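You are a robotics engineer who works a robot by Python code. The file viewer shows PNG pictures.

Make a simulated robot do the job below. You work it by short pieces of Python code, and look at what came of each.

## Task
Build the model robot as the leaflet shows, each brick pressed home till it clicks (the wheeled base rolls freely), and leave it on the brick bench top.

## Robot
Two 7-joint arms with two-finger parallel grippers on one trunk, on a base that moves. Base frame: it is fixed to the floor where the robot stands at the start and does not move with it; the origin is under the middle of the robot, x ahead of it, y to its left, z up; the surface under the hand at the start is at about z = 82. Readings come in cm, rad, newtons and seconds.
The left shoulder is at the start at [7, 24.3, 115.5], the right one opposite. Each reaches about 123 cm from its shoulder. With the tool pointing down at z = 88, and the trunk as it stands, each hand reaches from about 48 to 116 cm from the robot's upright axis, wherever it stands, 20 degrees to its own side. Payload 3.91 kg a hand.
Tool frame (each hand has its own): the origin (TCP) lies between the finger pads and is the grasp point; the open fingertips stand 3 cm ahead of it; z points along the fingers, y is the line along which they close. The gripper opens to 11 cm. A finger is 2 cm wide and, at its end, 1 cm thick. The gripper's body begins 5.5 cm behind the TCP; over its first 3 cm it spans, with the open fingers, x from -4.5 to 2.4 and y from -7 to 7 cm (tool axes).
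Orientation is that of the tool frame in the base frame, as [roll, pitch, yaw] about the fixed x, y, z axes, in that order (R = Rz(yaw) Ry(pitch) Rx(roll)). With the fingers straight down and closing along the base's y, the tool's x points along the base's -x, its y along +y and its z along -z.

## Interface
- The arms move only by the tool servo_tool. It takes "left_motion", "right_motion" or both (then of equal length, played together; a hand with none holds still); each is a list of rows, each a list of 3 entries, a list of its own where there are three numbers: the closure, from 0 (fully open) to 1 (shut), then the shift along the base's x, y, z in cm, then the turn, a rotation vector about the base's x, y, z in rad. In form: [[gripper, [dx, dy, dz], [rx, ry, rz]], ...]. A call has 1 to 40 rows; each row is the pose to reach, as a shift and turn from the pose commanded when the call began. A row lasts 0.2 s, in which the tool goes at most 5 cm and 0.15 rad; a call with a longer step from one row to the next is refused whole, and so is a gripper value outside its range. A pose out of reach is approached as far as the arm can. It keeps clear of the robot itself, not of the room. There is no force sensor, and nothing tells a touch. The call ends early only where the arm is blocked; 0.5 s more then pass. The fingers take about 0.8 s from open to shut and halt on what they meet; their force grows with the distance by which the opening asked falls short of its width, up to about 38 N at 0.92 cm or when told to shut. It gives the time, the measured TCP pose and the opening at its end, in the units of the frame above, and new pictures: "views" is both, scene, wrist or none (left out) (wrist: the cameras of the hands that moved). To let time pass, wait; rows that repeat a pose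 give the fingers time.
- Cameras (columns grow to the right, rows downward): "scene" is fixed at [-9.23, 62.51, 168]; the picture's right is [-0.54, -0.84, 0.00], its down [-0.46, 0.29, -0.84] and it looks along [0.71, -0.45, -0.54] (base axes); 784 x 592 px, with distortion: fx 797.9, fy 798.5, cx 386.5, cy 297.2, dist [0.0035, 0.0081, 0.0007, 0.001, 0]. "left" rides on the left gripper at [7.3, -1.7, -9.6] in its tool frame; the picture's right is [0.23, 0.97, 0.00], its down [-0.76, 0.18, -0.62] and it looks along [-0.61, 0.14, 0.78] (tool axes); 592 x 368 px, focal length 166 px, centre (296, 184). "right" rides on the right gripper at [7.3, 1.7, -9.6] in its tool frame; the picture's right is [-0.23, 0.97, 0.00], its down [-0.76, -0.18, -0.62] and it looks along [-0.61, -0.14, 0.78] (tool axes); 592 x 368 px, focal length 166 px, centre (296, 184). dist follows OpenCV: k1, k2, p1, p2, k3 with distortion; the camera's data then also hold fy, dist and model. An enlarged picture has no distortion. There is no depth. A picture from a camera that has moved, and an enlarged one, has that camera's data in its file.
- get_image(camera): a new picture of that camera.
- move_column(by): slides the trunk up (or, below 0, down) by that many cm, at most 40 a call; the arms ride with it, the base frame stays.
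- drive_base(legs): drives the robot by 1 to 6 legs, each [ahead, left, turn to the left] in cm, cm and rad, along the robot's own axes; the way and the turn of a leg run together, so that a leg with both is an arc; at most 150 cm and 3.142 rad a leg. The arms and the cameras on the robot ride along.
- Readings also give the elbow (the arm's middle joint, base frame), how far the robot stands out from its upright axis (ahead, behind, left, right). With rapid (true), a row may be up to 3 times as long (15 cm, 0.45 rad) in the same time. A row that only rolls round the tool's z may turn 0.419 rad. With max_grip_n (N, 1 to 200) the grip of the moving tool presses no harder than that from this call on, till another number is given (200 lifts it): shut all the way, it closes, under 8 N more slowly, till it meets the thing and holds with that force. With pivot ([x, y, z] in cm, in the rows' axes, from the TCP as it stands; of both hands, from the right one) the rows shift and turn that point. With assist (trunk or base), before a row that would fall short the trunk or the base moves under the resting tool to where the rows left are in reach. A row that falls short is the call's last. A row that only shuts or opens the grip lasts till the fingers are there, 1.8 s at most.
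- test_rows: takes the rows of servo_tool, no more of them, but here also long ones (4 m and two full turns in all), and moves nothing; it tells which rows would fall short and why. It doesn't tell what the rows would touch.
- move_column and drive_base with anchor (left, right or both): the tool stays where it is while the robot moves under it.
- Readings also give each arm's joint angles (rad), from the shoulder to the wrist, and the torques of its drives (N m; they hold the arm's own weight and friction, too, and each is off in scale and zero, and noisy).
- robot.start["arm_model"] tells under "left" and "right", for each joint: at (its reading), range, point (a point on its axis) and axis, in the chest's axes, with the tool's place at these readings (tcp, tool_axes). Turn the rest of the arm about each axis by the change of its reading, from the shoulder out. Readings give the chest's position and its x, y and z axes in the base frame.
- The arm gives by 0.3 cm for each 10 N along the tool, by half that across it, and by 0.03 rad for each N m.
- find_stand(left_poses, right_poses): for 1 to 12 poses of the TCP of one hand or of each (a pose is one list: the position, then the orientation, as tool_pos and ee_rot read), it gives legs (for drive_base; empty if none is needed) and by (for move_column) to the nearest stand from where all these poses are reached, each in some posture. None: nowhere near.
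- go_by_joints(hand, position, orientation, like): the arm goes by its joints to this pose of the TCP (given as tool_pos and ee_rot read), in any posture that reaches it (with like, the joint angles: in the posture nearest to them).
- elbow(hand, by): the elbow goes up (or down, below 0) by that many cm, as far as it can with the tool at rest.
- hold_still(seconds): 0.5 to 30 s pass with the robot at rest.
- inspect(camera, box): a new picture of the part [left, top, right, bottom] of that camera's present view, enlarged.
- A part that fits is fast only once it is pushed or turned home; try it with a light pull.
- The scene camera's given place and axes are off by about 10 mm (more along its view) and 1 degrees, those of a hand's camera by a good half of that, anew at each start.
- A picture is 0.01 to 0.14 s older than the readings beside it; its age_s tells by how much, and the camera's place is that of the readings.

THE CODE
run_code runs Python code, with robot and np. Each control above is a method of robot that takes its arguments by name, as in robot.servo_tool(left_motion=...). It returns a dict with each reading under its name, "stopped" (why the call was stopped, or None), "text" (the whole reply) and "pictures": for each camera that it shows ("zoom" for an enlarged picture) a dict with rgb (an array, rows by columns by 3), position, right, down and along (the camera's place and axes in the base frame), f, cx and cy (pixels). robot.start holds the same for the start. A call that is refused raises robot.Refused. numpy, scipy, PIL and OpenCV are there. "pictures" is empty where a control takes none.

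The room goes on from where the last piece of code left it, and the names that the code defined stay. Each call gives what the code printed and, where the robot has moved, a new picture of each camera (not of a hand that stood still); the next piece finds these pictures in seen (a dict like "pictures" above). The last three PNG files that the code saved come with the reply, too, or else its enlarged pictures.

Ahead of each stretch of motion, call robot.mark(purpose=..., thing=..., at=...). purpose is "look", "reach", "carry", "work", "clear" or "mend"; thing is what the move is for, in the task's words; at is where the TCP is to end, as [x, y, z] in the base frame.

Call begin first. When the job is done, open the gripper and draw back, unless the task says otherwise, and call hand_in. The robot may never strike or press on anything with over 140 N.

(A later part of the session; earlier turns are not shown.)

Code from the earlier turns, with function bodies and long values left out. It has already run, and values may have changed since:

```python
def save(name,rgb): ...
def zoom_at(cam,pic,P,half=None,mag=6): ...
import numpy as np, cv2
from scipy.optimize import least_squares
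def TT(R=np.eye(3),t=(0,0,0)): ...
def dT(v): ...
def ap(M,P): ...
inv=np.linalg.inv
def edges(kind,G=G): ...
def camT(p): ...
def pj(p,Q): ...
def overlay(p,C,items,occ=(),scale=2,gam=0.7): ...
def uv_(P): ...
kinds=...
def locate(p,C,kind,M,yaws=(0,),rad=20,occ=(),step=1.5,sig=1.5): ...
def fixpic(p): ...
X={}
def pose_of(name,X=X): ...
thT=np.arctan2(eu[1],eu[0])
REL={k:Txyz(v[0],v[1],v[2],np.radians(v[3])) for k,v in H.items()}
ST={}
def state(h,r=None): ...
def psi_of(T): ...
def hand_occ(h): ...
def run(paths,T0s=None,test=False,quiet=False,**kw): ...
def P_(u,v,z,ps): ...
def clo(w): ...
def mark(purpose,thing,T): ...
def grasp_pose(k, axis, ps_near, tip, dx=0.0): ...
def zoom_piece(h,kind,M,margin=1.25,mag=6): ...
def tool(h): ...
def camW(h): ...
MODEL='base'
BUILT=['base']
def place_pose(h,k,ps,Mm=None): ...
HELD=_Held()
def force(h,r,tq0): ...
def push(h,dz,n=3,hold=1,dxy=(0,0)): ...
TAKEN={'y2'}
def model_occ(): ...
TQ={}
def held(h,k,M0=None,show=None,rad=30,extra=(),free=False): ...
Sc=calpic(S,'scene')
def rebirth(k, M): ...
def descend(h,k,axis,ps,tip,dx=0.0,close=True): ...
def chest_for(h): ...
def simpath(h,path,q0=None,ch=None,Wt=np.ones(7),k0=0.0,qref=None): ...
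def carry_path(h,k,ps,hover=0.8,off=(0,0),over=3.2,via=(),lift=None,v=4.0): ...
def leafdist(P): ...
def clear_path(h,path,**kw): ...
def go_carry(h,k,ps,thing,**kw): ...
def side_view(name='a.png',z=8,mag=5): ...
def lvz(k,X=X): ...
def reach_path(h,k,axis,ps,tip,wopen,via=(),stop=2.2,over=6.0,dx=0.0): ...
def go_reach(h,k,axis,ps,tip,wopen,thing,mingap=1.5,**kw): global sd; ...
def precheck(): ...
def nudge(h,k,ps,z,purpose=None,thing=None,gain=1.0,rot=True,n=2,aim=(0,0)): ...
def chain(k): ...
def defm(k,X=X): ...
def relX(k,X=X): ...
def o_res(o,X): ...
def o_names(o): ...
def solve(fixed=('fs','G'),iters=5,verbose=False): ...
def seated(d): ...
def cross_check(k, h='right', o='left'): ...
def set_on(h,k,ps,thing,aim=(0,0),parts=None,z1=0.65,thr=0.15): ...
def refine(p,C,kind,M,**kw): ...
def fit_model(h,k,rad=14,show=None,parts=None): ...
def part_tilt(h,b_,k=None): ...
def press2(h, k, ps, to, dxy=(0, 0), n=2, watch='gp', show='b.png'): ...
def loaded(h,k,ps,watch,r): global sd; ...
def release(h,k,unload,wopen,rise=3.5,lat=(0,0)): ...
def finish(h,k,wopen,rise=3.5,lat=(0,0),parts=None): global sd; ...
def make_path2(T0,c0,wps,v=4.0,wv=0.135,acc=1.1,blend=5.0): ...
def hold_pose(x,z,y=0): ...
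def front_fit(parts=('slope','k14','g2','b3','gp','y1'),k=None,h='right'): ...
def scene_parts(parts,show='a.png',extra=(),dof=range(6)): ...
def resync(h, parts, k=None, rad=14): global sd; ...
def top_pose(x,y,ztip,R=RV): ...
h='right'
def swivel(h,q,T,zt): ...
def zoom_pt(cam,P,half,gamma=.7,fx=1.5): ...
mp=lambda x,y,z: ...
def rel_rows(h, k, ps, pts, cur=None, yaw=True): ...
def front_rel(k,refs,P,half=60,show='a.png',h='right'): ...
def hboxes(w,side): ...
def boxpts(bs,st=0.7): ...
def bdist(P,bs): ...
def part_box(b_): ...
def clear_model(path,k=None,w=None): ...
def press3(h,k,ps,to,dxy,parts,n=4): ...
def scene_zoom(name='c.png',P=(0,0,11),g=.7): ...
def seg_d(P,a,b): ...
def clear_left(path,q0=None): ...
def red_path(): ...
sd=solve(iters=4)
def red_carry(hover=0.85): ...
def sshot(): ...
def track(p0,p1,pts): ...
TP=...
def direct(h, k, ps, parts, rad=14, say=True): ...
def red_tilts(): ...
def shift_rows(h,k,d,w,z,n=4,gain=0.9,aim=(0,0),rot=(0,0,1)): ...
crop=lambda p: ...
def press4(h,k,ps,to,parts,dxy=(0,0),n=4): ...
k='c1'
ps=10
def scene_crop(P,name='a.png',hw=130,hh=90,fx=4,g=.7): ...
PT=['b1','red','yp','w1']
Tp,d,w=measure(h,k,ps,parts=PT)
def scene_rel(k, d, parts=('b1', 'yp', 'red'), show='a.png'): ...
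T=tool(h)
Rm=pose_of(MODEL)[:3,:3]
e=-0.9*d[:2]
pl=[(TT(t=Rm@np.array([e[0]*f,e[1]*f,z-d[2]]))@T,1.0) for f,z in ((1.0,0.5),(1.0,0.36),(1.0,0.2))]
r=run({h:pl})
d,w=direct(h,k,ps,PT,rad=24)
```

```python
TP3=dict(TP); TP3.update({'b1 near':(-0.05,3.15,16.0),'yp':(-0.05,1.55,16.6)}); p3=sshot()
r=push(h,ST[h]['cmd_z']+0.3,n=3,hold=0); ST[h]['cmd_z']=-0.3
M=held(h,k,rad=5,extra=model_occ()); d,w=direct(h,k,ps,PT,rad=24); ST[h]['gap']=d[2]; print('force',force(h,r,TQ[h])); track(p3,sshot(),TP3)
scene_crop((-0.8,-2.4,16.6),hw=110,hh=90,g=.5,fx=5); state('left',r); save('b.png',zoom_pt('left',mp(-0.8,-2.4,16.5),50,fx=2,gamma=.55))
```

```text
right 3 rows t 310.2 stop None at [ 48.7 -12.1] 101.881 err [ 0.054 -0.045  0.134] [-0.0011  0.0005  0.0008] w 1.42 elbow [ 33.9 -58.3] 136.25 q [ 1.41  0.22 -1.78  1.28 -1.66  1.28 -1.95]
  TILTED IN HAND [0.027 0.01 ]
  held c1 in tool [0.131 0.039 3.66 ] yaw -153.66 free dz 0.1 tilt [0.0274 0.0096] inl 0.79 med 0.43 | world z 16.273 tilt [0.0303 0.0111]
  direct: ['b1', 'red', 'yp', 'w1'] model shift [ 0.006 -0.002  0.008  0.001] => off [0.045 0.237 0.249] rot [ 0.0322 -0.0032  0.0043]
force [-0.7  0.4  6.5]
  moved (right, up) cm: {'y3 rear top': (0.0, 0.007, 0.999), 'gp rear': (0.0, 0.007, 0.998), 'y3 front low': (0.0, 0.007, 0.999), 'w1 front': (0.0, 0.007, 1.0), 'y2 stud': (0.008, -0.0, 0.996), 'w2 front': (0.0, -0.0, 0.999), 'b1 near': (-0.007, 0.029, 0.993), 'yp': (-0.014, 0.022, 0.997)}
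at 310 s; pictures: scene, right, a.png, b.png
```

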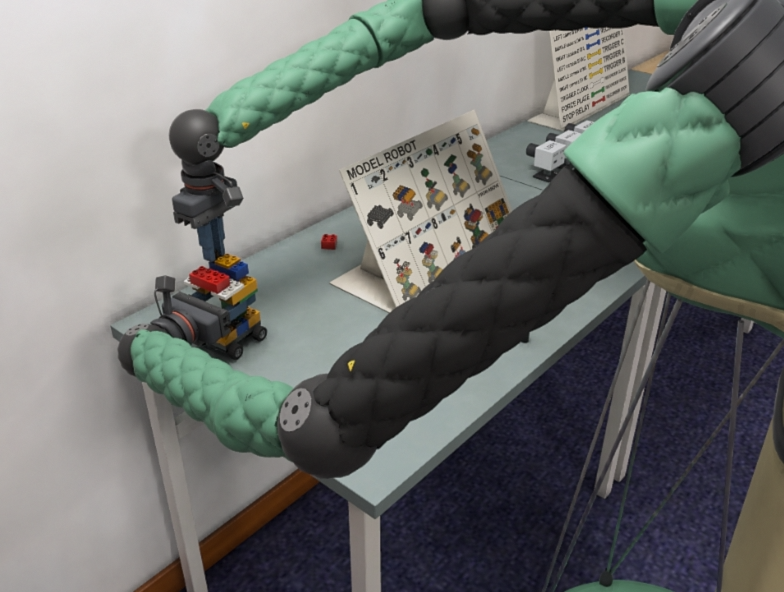

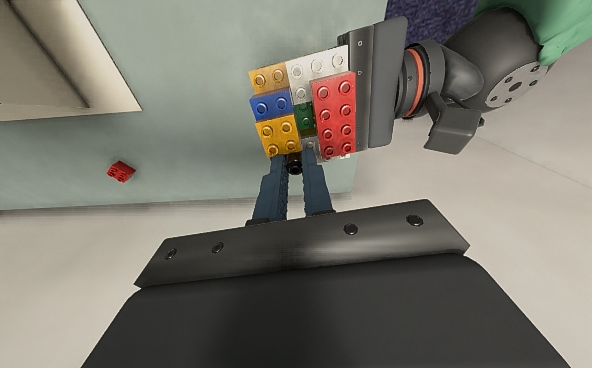

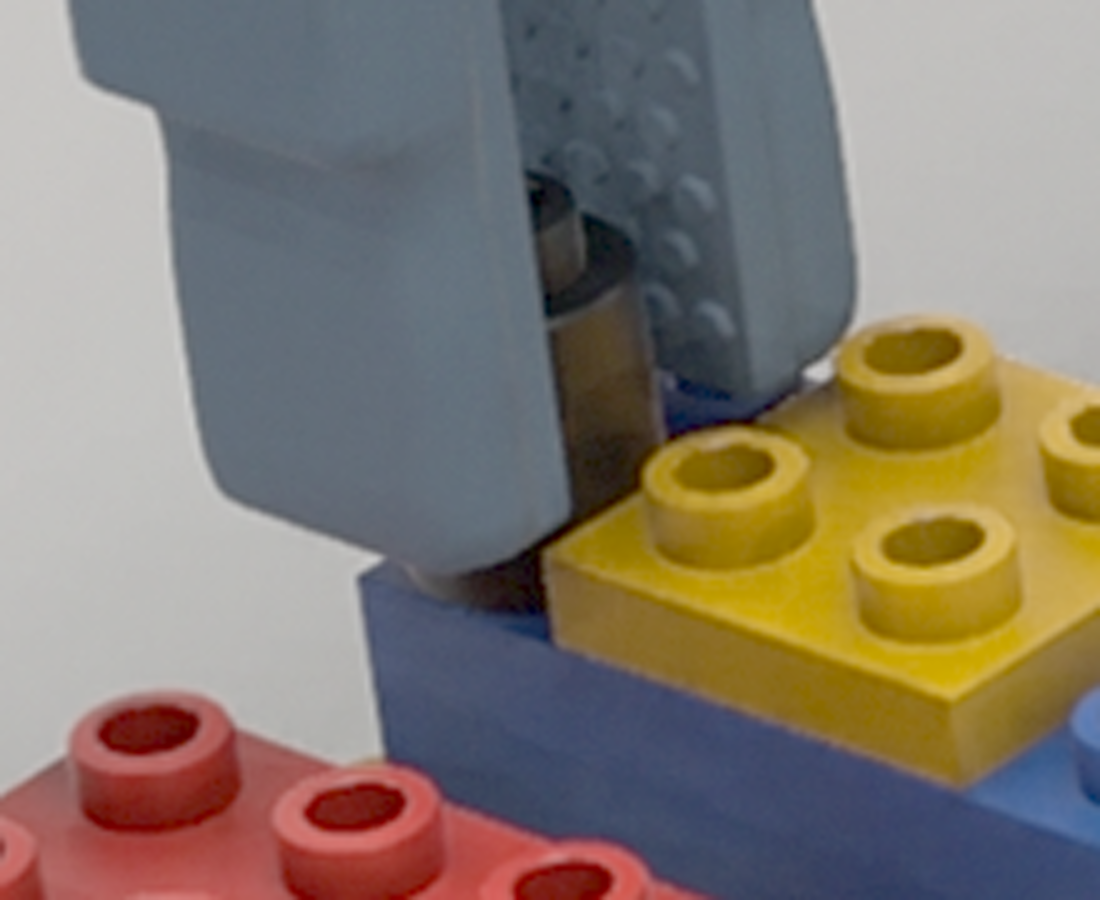

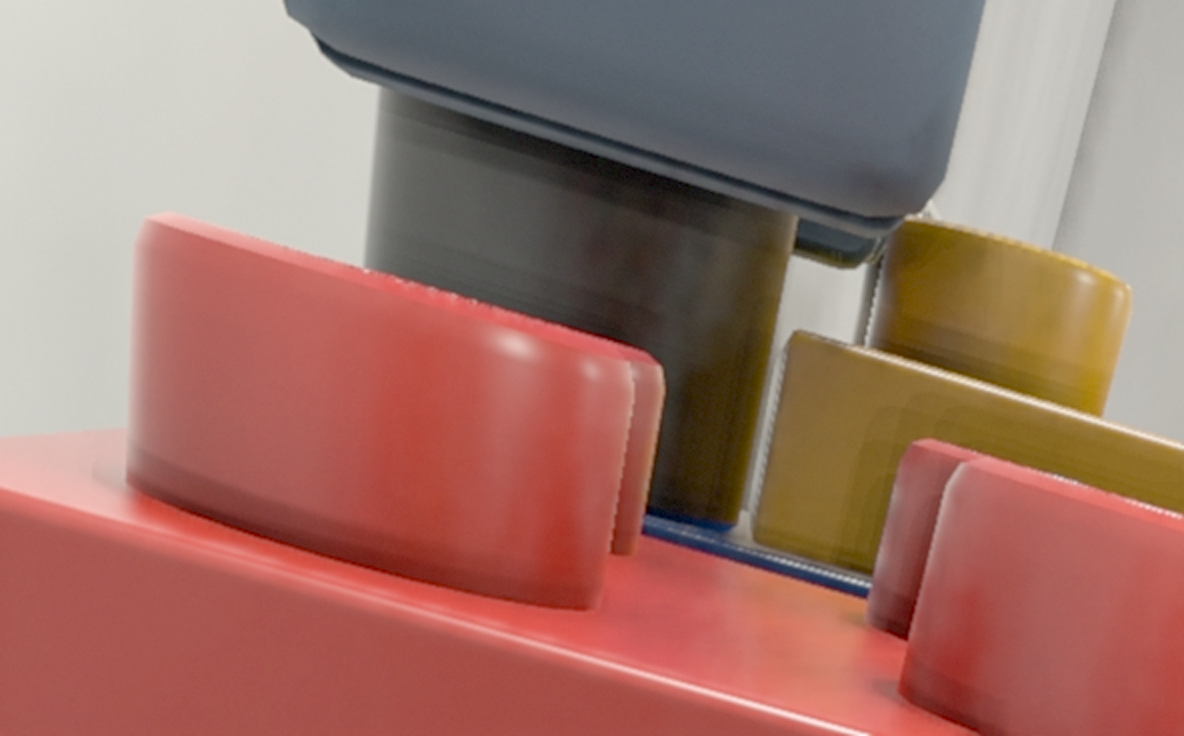

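```python
ST[h]['gap']=-0.02
r=release(h,k,ST[h]['gap']-ST[h]['cmd_z'],2.6,4.2)
track(p3,sshot(),TP3); scene_crop((-0.8,-1.6,16.9),hw=130,hh=100,g=.55,fx=4)
k='c2'; ps=10; tip=0.92; wo=3.6; c=clo(wo); axis=0
Tg=grasp_pose(k,axis,ps,tip); uu,vv=uv_(Tg[:3,3]); print(uu,vv,sd[k])
via=[(P_(34,-19,106,10),c,8),(P_(13,-38,96,10),c,8)]
pr,Tg=reach_path(h,k,axis,ps,tip,wo,via=via,stop=2.0); res=clear_path(h,pr+[(Tg,c)]); print(res[:,:2].round(1).T); o=clear_model(pr[:8]); o=clear_left(pr)
t=run({h:pr+[(Tg,c)]},test=True); print(t['text'][:400])
```

```text
right 9 rows t 312.9 stop None at [ 48.8 -12.1] 106.13 err [ 0.06  -0.017 -0.231] [-0.0006  0.     -0.0003] w 2.63 elbow [ 34.3 -59.1] 138.53 q [ 1.47  0.24 -1.78  1.33 -1.62  1.31 -1.93]
  moved (right, up) cm: {'y3 rear top': (0.007, -0.0, 0.995), 'gp rear': (0.007, 0.007, 0.994), 'y3 front low': (0.0, -0.0, 0.999), 'w1 front': (0.0, -0.0, 0.999), 'y2 stud': (0.008, -0.0, 0.996), 'w2 front': (0.007, 0.007, 0.997), 'b1 near': (-0.007, 0.021, 0.983), 'yp': (0.0, 0.022, 0.997)}
6.0 -47.3 [0.0137213  0.01207458 0.001     ]
forearm gap 16.8 row 19 end 16.8 | hand gap 11.1 | wall gap 15.2 | elbow z [138. 135. 126.] q end [ 1.17  0.76 -2.2   2.31 -2.46  1.19 -1.22]
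[[18.4 18.3 18.  17.8 17.6 17.5 17.3 17.3 17.6 18.4 18.8 18.9 18.7 18.5 18.3 18.5 18.1 17.6 17.4 16.8]
 [19.1 18.3 17.1 15.9 14.8 13.2 12.1 11.4 11.1 11.7 13.  14.8 16.4 18.  19.4 20.7 20.8 20.3 20.  19. ]]
hand-model [ 2.9  2.9  4.   4.9  7.  10.  12.5 15.5] 
hand-left hand [ 6.7  7.1  7.6  9.3 10.5 12.1 14.5 17.1]
hand-left arm [16.  16.3 16.9 18.1 19.7 21.5 22.8 24.3 26.2 28.4 30.7 33.2 34.6 35.6 37.  38.6 39.8 40.3 40.5] 
forearm-left arm 29.0
20 rows: every row is in reach
every row is in reach
at 313 s; pictures: scene, right, a.png
```

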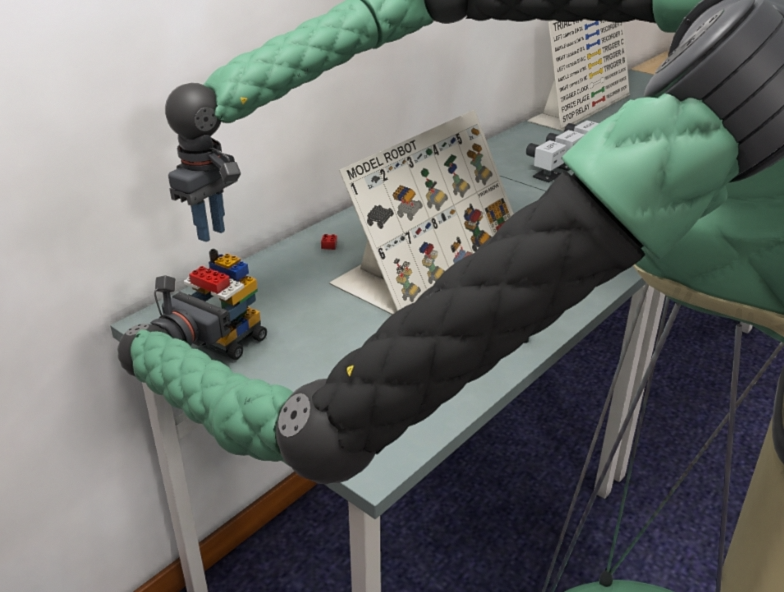

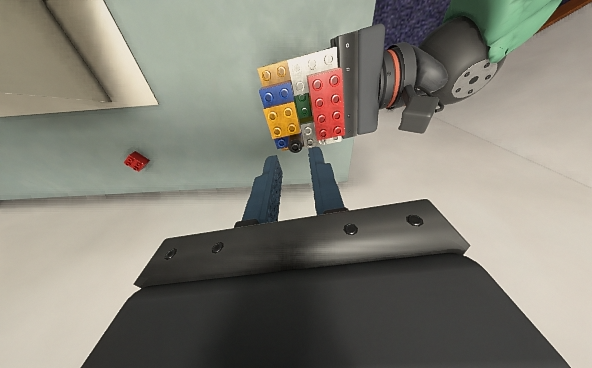

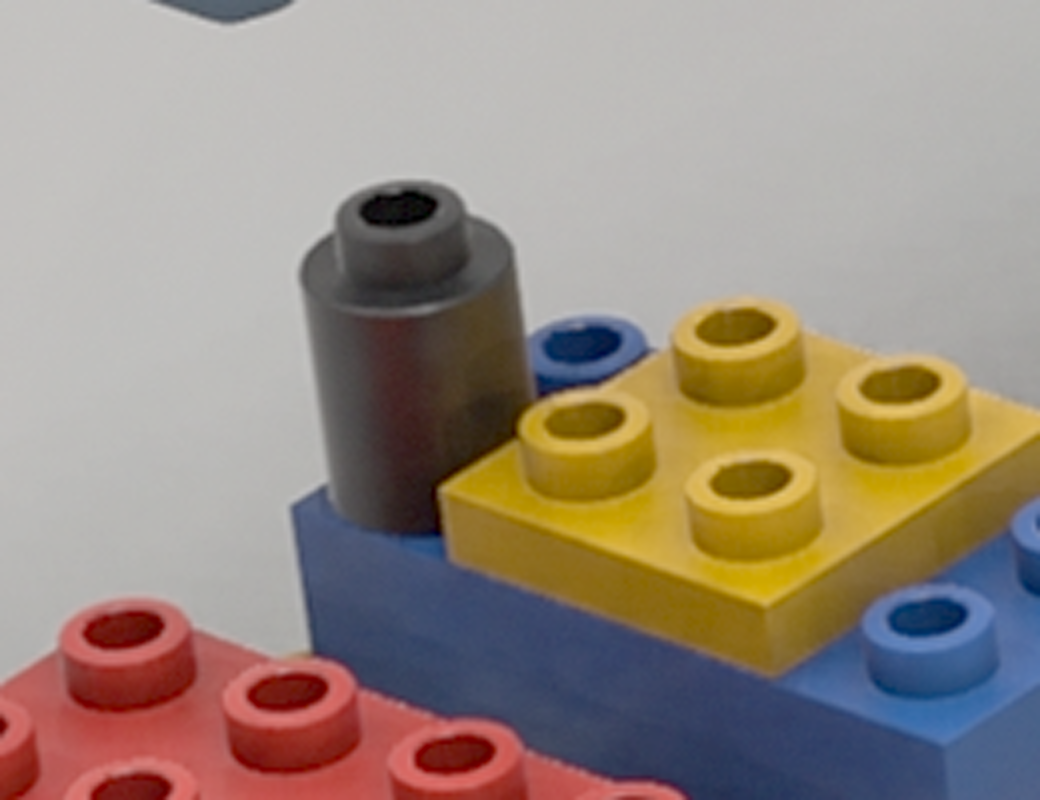

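```python
ok=go_reach(h,k,axis,ps,tip,wo,'black round brick (near antenna)',via=via,stop=2.0)
print((inv(tool(h))@pose_of(k))[:3,3].round(3), ST[h]['r']['right_tool_pos'])
```

```text
forearm gap 17.3 row 7 end 17.4 | hand gap 11.1 | wall gap 15.2 | elbow z [138. 136. 127.] q end [ 1.2   0.77 -2.19  2.35 -2.43  1.21 -1.22]
19 rows: every row is in reach
right 19 rows t 317.6 stop None at [  6.  -47.2] 87.925 err [0.017 0.066 0.057] [ 0.0055 -0.0029 -0.0036] w 3.53 elbow [ 25.7 -88.7] 127.64 q [ 1.17  0.76 -2.18  2.33 -2.46  1.22 -1.22]
   c2 d [ 0.051 -0.058  0.093] 0.0 inl 0.76 
piece seen at its place: True psi 9.8
[ 0.052 -0.141  5.895] [79.98, -22.14, 88.01]
at 318 s; pictures: scene, right, left, b.png
```

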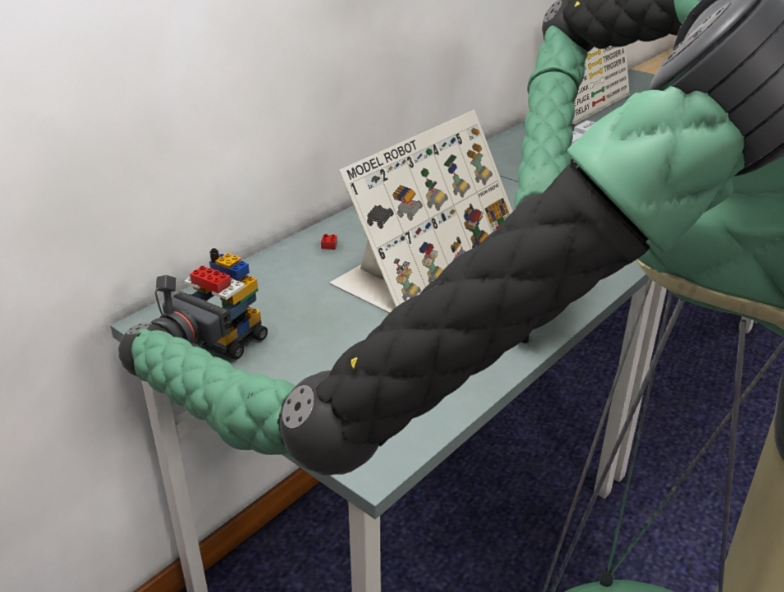

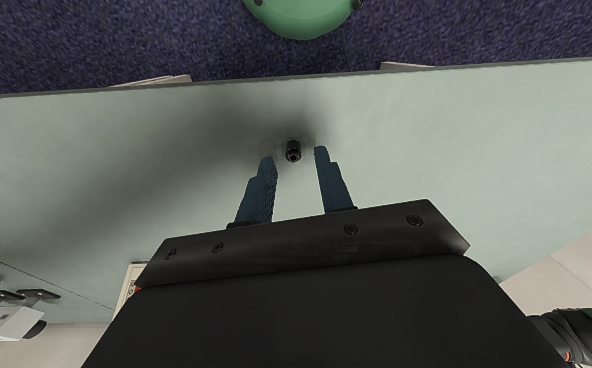

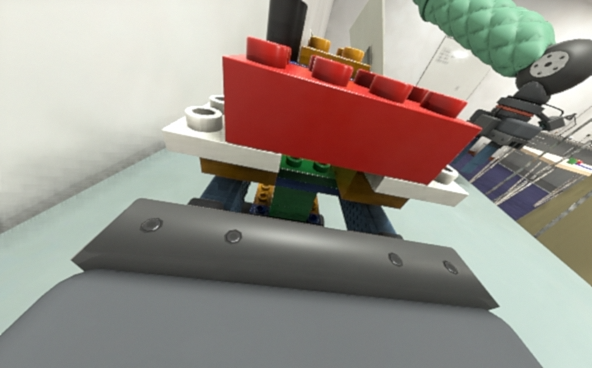

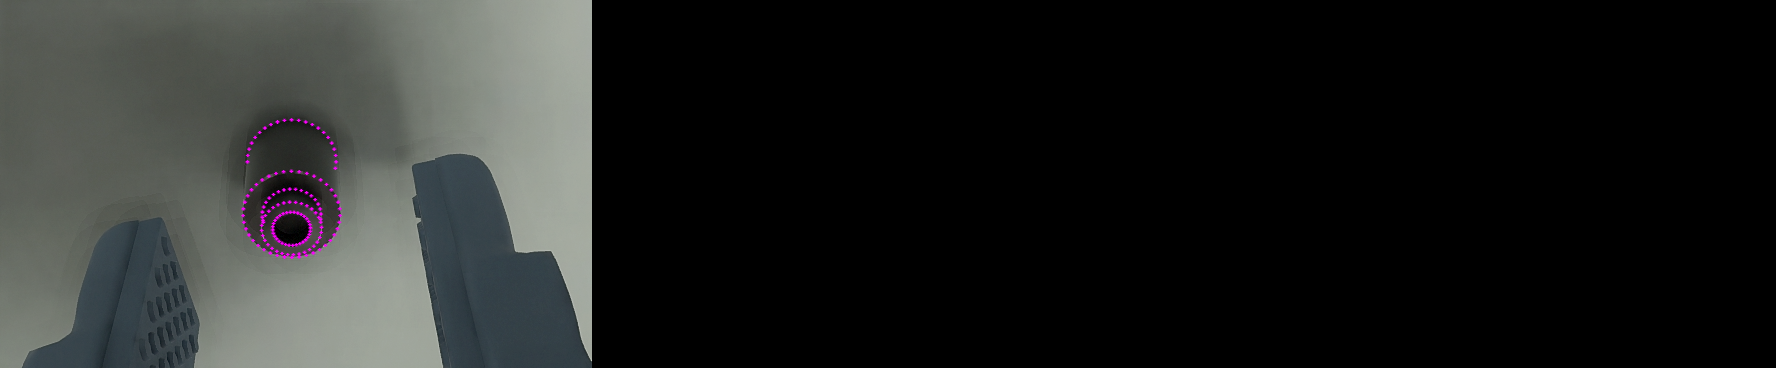

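```python
def held_rnd(h,k,M0=None,rad=6,extra=(),show=None):
    C=camW(h); T=tool(h); M0=T@HELD[h] if M0 is None else M0; p=zoom_piece(h,'rnd',M0,margin=1.3); occ=[hand_occ(h)]+list(extra)
    M=locate(p,C,'rnd',M0,rad=rad,step=1.5,occ=occ); M,info=refine(p,C,'rnd',M,dof=(0,1),ws=(5,4,3,2),occ=occ); HELD[h]=inv(T)@M
    print('  held',HELD[h][:3,3].round(3),'inl',round(info['inl'],2),'med',round(info['med'],2))
    if show: save(show,overlay(p,C,[('rnd',M)],occ=occ))
    return M
r=descend(h,k,axis,ps,tip,0.08); TAKEN.add(k)
print('tip over table by reading',r['right_tool_pos'][2]-81.94-3)
M=held_rnd(h,k,pose_of(k),show='a.png',rad=36); M=held(h,k,rad=5)
via=[(P_(13,-39,96,10),1,8),(P_(31,-20,105,10),1,8)]
pc,Tp=carry_path(h,k,ps,via=via,lift=5,over=3.4,hover=1.0,off=(0,0.08)); res=clear_path(h,pc); o=clear_model(pc[-8:],k,1.5); print(np.degrees(psi_of(Tp)-thT))
```

```text
right 4 rows t 319.4 stop None at [  5.9 -47.3] 85.897 err [ 0.033 -0.022  0.028] [-0.0023  0.0028  0.0015] w 1.44 elbow [ 25.4 -87.8] 126.56 q [ 1.15  0.75 -2.18  2.29 -2.47  1.19 -1.23]
tip over table by reading 1.0100000000000051
  held [-0.139 -0.008  3.947] inl 0.62 med 0.57
  TILTED IN HAND [-0.022 -0.003]
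  held c2 in tool [0.023 0.017 3.607] yaw -153.18 free dz 0.079 tilt [-0.0219 -0.0029] inl 0.74 med 0.32 | world z 0.341 tilt [-0.0219 -0.0029]
forearm gap 15.5 row 19 end 15.5 | hand gap 11.6 | wall gap 19.3 | elbow z [126. 136. 136.] q end [ 1.42  0.25 -1.8   1.39 -1.65  1.29 -1.86]
hand-model [13.6 10.8  8.   5.1  3.7  2.3  1.   0.5] 
hand-left hand [15.4 12.8 10.6  9.   8.1  6.8  6.   5.6]
piece [14.  10.9  8.1  4.9  3.1  1.8  0.5  0.1]
8.781645917002791
at 319 s; pictures: scene, right, a.png
```

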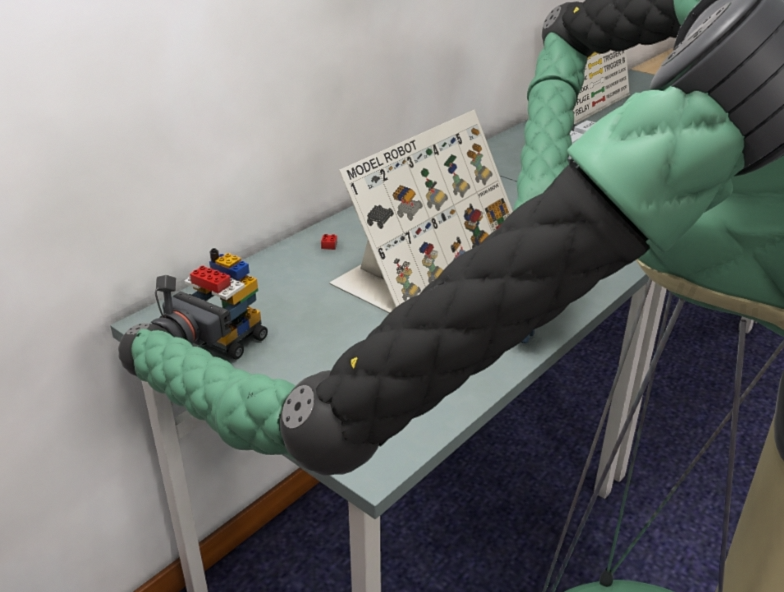

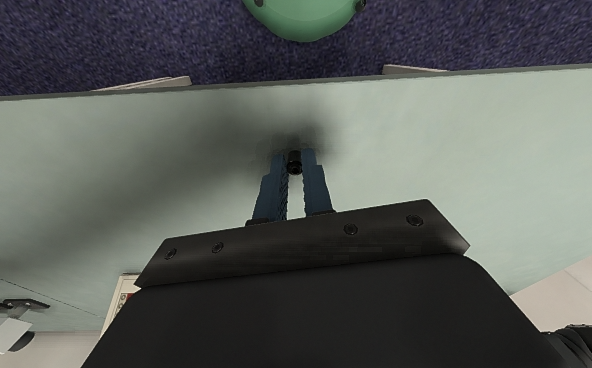

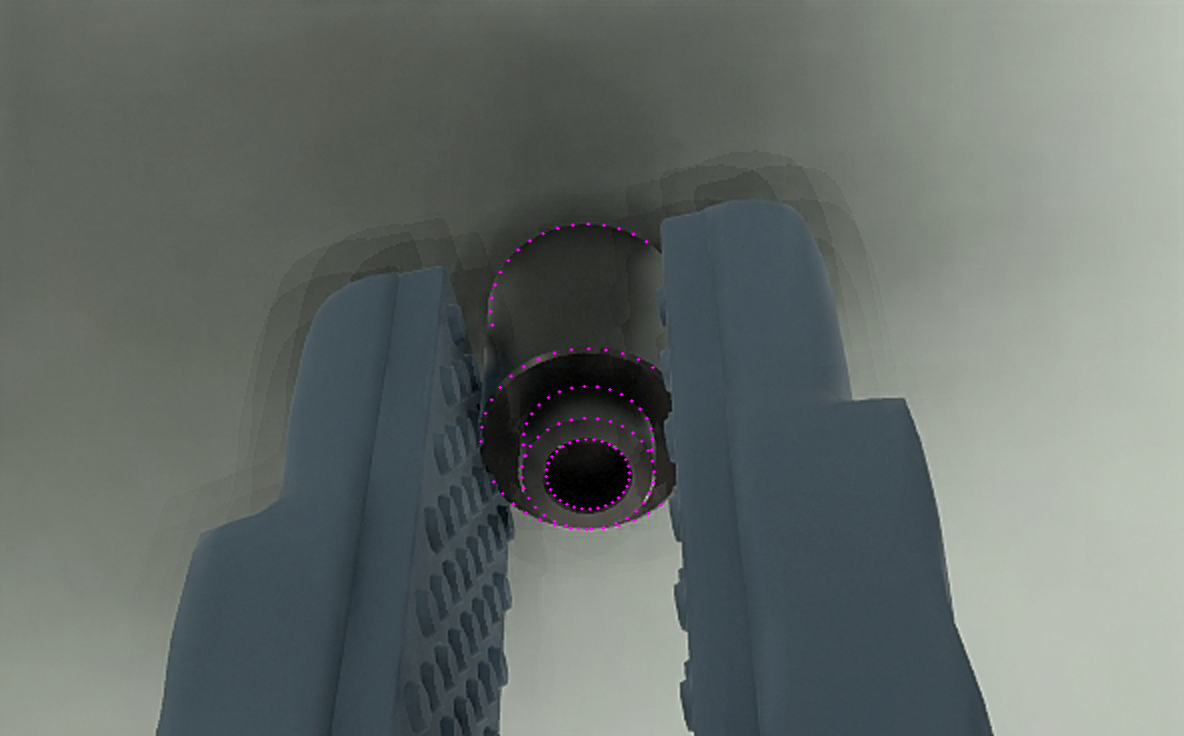

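```python
M=held_rnd(h,k,pose_of(k),rad=36); print(M[:2,2],M[2,3]-X['zt'][0])
pc,Tp=carry_path(h,k,ps,via=via,lift=5,over=3.4,hover=1.0,off=(0,0.08)); o=clear_model(pc[-8:],k,1.5); assert o[:-3].min()>1.5
r=go_carry(h,k,ps,'black round brick (near antenna)',via=via,lift=5,over=3.4,hover=1.0,off=(0,0.08))
PT=['b1','red','yp','w1','y3']
M=held_rnd(h,k,extra=model_occ(),show='b.png'); d,w=direct(h,k,ps,PT,rad=30); cor=scene_rel(k,d)
```

```text
held [-0.139 -0.008  3.947] inl 0.62 med 0.6
[0. 0.] 0.0
hand-model [13.7 10.9  8.2  5.4  4.   2.7  1.4  0.9] 
hand-left hand [15.5 12.9 10.8  9.2  8.2  6.8  6.3  5.9]
piece [13.8 10.7  7.9  4.8  3.1  1.8  0.5  0.1]
forearm gap 15.9 row 19 end 15.9 | hand gap 11.6 | wall gap 19.7 | elbow z [126. 136. 136.] q end [ 1.42  0.25 -1.81  1.41 -1.67  1.29 -1.84]
20 rows: every row is in reach
right 20 rows t 324.5 stop None at [ 43.7 -12.8] 102.883 err [-0.199  0.025 -0.03 ] [ 0.0064 -0.0021 -0.003 ] w 1.44 elbow [ 34.3 -60.4] 137.34 q [ 1.43  0.26 -1.81  1.44 -1.68  1.28 -1.82]
  held [-0.132 -0.02   3.947] inl 0.67 med 0.58
  direct: ['b1', 'red', 'w1', 'y3'] model shift [ 0.083  0.    -0.025  0.   ] => off [0.034 0.238 0.995] rot [-0.0047 -0.0048 -0.0035]
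  scene: differs by [-0.002  0.003 -0.001] inl 0.87 38 | along hand ray -0.001 left over 0.003 => off [0.034 0.238 0.996]
at 324 s; pictures: scene, right, left, b.png, a.png
```

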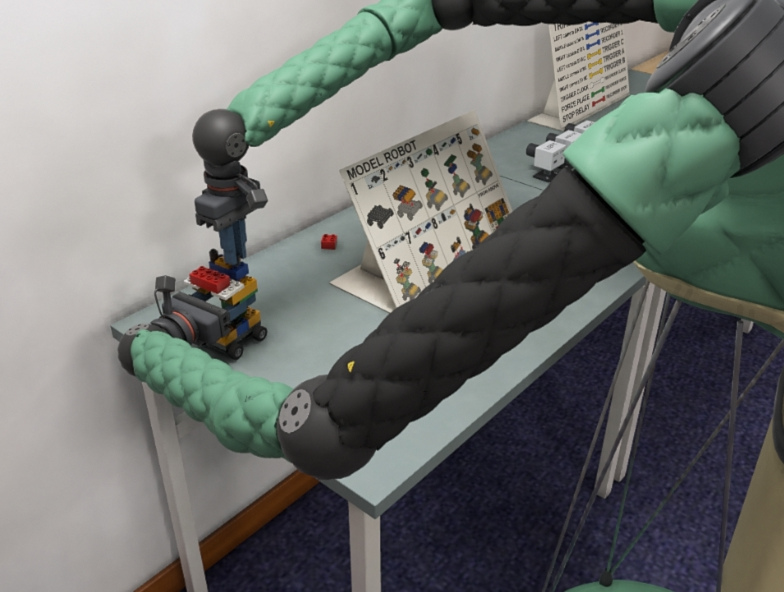

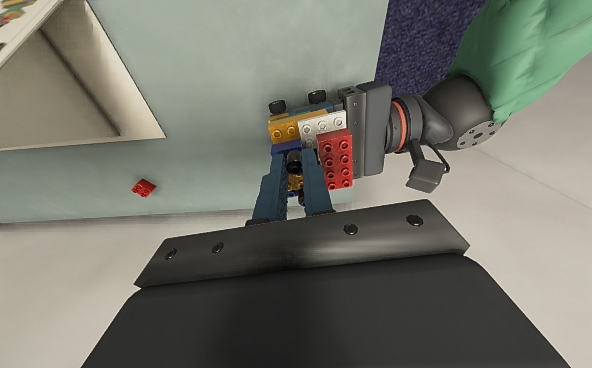

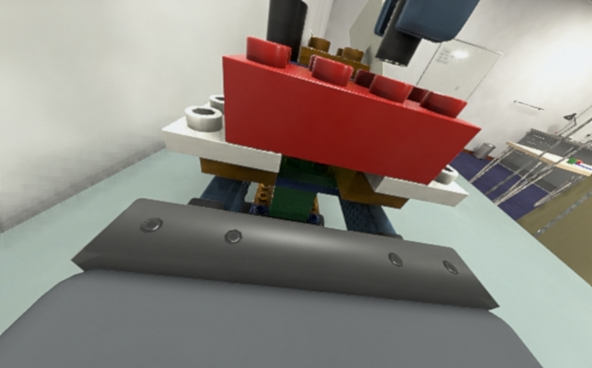

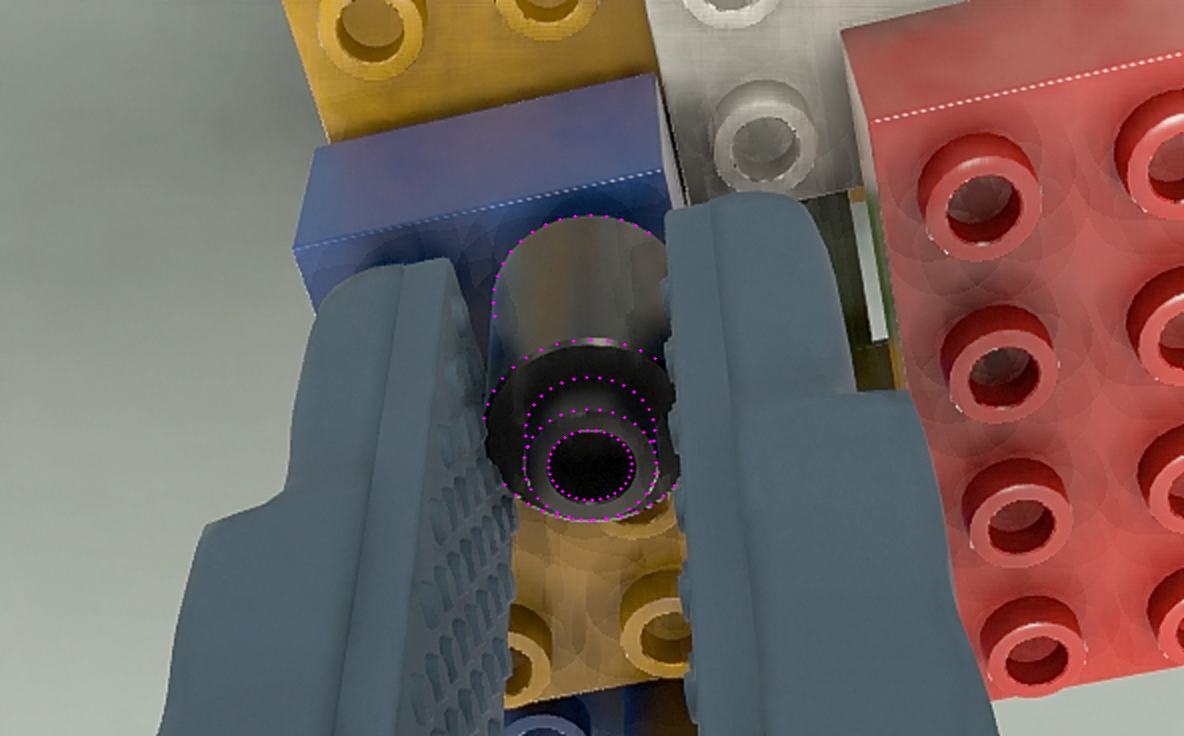

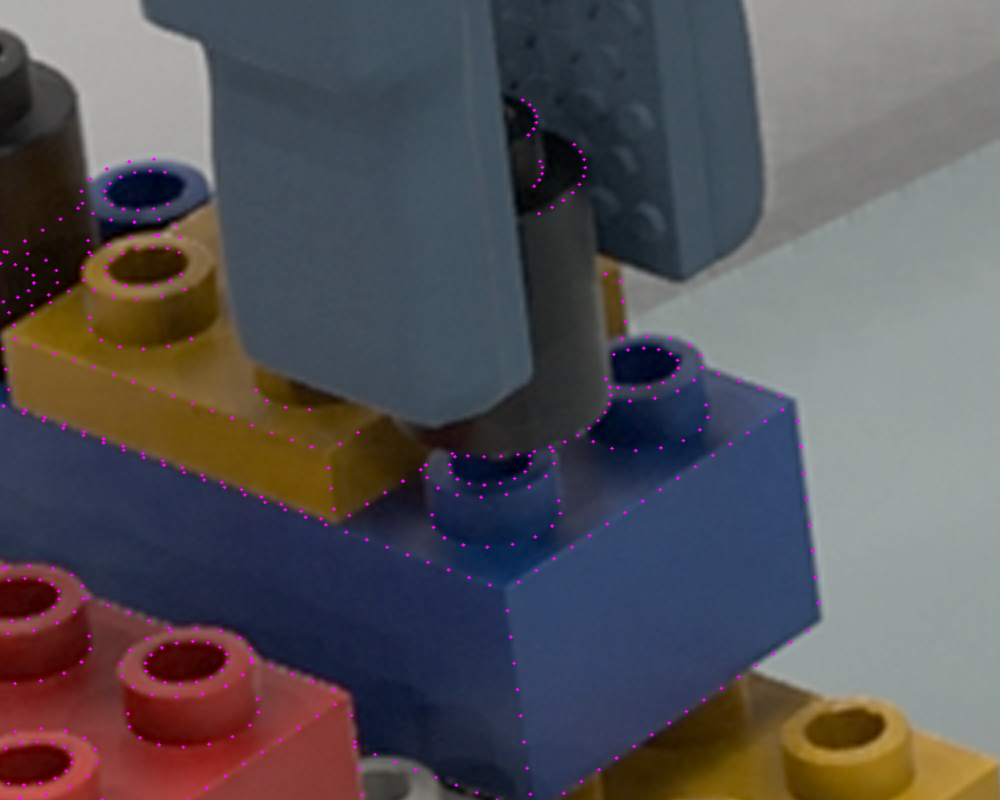

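```python
mark('work','black round brick (near antenna)',place_pose(h,k,ps))
r=shift_rows(h,k,d,w,0.6,n=2,gain=0.9,aim=(0,0.05),rot=(0.7,0.7,0))
M=held_rnd(h,k,extra=model_occ()); d,w=direct(h,k,ps,PT,rad=30); cor=scene_rel(k,d)
```

```text
right 2 rows t 325.2 stop None at [ 44.1 -12.8] 102.565 err [0.199 0.014 0.077] [-0.0022  0.0036  0.    ] w 1.44 elbow [ 34.4 -60.2] 136.91 q [ 1.43  0.26 -1.81  1.43 -1.67  1.28 -1.83]
  held [-0.137 -0.005  3.947] inl 0.65 med 0.7
  direct: ['b1', 'red', 'w1', 'y3'] model shift [ 0.08  -0.072  0.032 -0.   ] => off [-0.056 -0.033  0.62 ] rot [ 0.0028 -0.001  -0.0026]
  scene: differs by [-0.006  0.001  0.006] inl 0.76 38 | along hand ray -0.015 left over 0.001 => off [-0.054 -0.026  0.633]
at 325 s; pictures: scene, right, a.png
```

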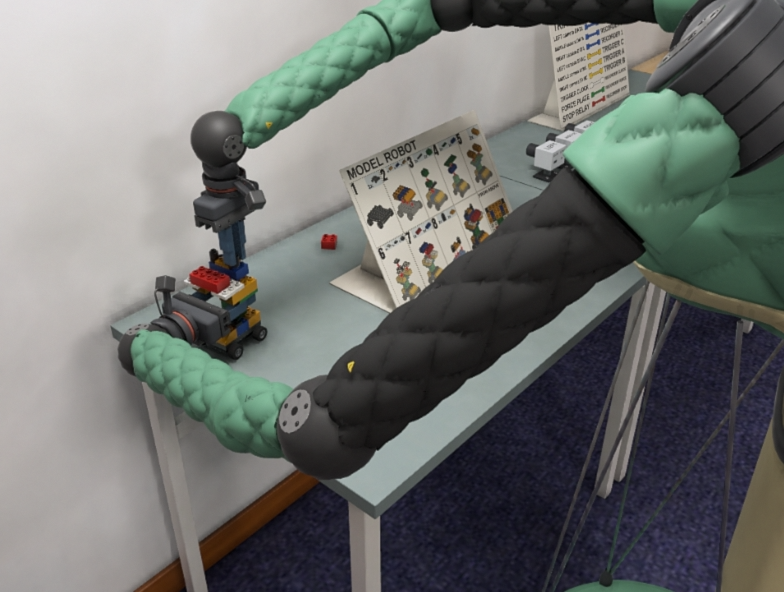

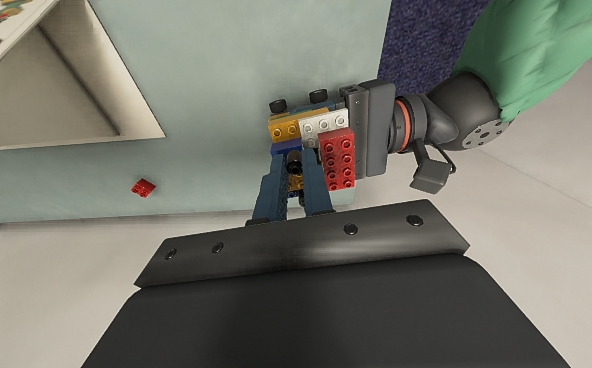

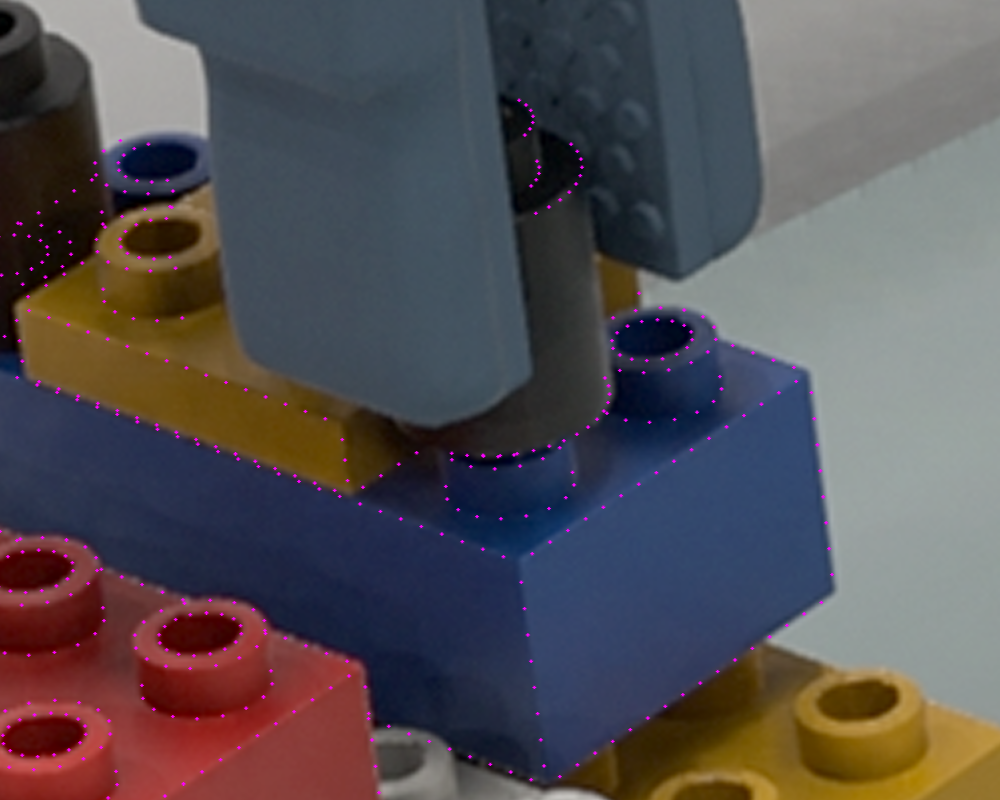

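```python
T=tool(h); Rm=pose_of(MODEL)[:3,:3]; e=-0.9*(d[:2]+[0,0.003])
pl=[(TT(t=Rm@np.array([e[0]*f,e[1]*f,z-d[2]]))@T,1.0) for f,z in ((1.0,0.56),(1.0,0.38),(1.0,0.2))]
r=run({h:pl}); ST[h]['cmd_z']=0.2
M=held_rnd(h,k,extra=model_occ()); d,w=direct(h,k,ps,PT,rad=30); print('force',force(h,r,TQ[h]),seated(d)); track(p3,sshot(),TP3)
if seated(d):
    r=push(h,ST[h]['cmd_z']+0.28,n=3,hold=0); ST[h]['cmd_z']=-0.28
    M=held_rnd(h,k,extra=model_occ()); d,w=direct(h,k,ps,PT,rad=30); ST[h]['gap']=d[2]; print('force',force(h,r,TQ[h])); track(p3,sshot(),TP3)
scene_crop((-0.8,1.6,16.4),hw=130,hh=100,g=.5,fx=4)
```

```text
right 3 rows t 326.2 stop None at [ 44.1 -12.7] 102.298 err [0.048 0.049 0.153] [-0.0023  0.0019  0.0006] w 1.44 elbow [ 33.9 -60. ] 136.51 q [ 1.43  0.26 -1.81  1.42 -1.68  1.28 -1.83]
  held [-0.133 -0.017  3.947] inl 0.66 med 0.59
  direct: ['b1', 'red', 'w1', 'y3'] model shift [ 0.098 -0.119  0.094  0.   ] => off [-0.015 -0.009  0.291] rot [ 0.0054  0.0002 -0.0028]
force [-0.5  1.6  0.2] True
  moved (right, up) cm: {'y3 rear top': (0.029, 0.029, 0.873), 'gp rear': (0.022, 0.022, 0.948), 'y3 front low': (0.021, 0.014, 0.998), 'w1 front': (0.028, 0.021, 0.999), 'y2 stud': (0.023, 0.015, 0.988), 'w2 front': (0.036, 0.022, 0.991), 'b1 near': (0.072, -0.193, 0.621), 'yp': (-0.258, -0.258, 0.45)}
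right 3 rows t 327.3 stop None at [ 44.  -12.7] 101.876 err [-0.085  0.029  0.058] [-0.0002 -0.0011 -0.0026] w 1.44 elbow [ 33.9 -59.8] 136.57 q [ 1.42  0.25 -1.81  1.42 -1.68  1.28 -1.83]
  held [-0.153 -0.016  3.947] inl 0.56 med 0.87
  direct: ['b1', 'red', 'yp', 'w1', 'y3'] model shift [ 0.148 -0.078 -0.025 -0.003] => off [-0.011 -0.011 -0.012] rot [ 0.0045  0.0009 -0.0025]
force [-1.1 -0.3  4.4]
  moved (right, up) cm: {'y3 rear top': (0.022, 0.015, 0.857), 'gp rear': (0.015, 0.015, 0.945), 'y3 front low': (0.021, 0.007, 0.998), 'w1 front': (0.014, -0.0, 0.999), 'y2 stud': (0.015, 0.008, 0.991), 'w2 front': (0.022, 0.007, 0.992), 'b1 near': (0.072, -0.258, 0.563), 'yp': (-0.258, -0.258, 0.319)}
at 327 s; pictures: scene, right, left, a.png
```

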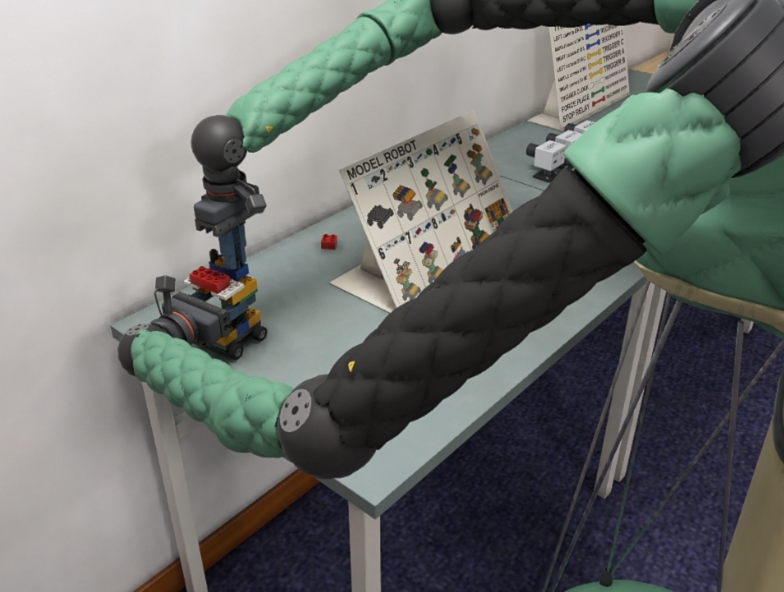

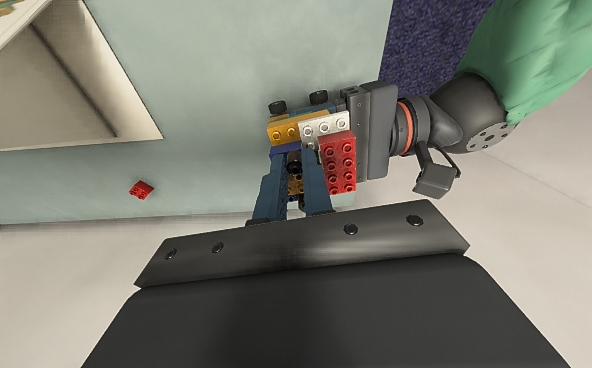

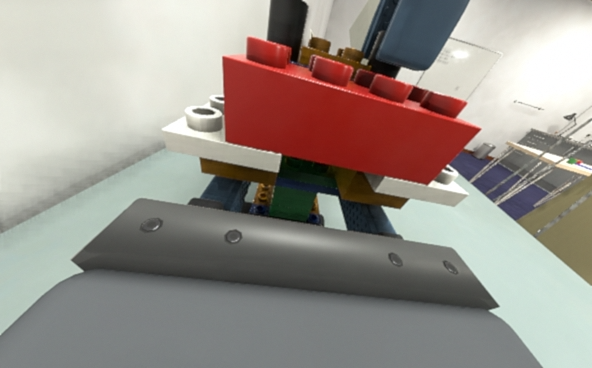

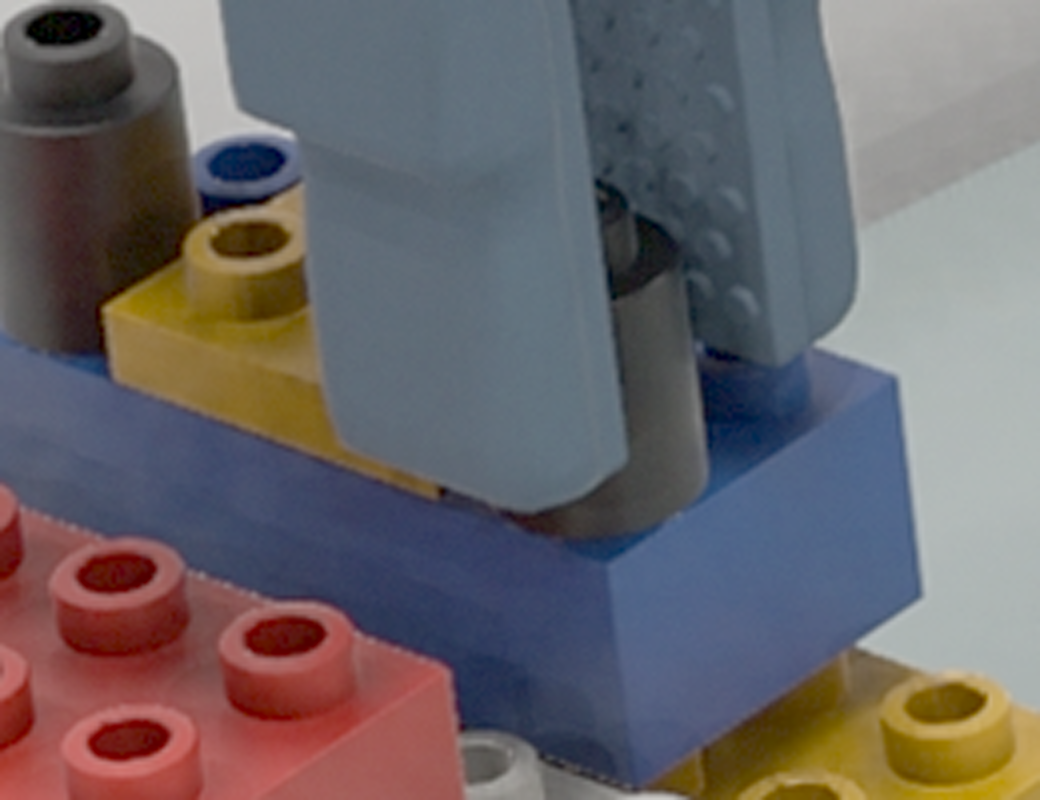

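```python
ST[h]['gap']=-0.02
r=release(h,k,ST[h]['gap']-ST[h]['cmd_z'],2.6,3.4)
TP4={'y3 front low':(3.15,4.75,11.5),'gp rear':(-3.15,4.75,11.2),'y2 stud':(-4,2.4,5.3),'red near':(4.75,3.15,16),'red far':(4.75,-3.15,16),'b1 near rear':(-3.15,3.15,15.7),'b1 near low':(-0.05,3.15,14.6),'yp stud rear':(-2.4,-0.8,17.0)}
p4=sshot(); track(p3,p4,TP4)
state('left',r)
scene_crop((-0.8,0,16.2),hw=170,hh=130,g=.6,fx=3.5)
for b_ in ('b1','red','y3','w1'): part_tilt(h,b_)
save('b.png',zoom_pt('right',mp(-1.6,2.4,15),55,fx=2,gamma=.6))
```

```text
right 8 rows t 329.5 stop None at [ 44.  -12.7] 105.31 err [ 0.007 -0.    -0.226] [-0.0002  0.0022  0.0016] w 2.63 elbow [ 34.6 -60.4] 138.13 q [ 1.46  0.26 -1.79  1.45 -1.65  1.31 -1.83]
  moved (right, up) cm: {'y3 front low': (0.021, 0.014, 0.998), 'gp rear': (0.022, 0.022, 0.96), 'y2 stud': (0.023, 0.015, 0.988), 'red near': (0.028, 0.014, 0.985), 'red far': (0.029, 0.021, 0.996), 'b1 near rear': (0.036, 0.022, 0.984), 'b1 near low': (0.036, 0.014, 0.982), 'yp stud rear': (0.037, -0.0, 0.678)}
   tilt of b1 [ 0.0001 -0.0016] shift [ 0.101  0.021 -0.056] inl 0.87
   tilt of red [ 0.013  -0.0019] shift [ 0.087  0.015 -0.037] inl 0.97
   tilt of y3 [ 0.003  -0.0044] shift [ 0.113  0.017 -0.048] inl 0.92
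   tilt of w1 [ 0.0039 -0.0048] shift [ 0.112  0.019 -0.039] inl 0.94
at 330 s; pictures: scene, right, left, a.png, b.png
```

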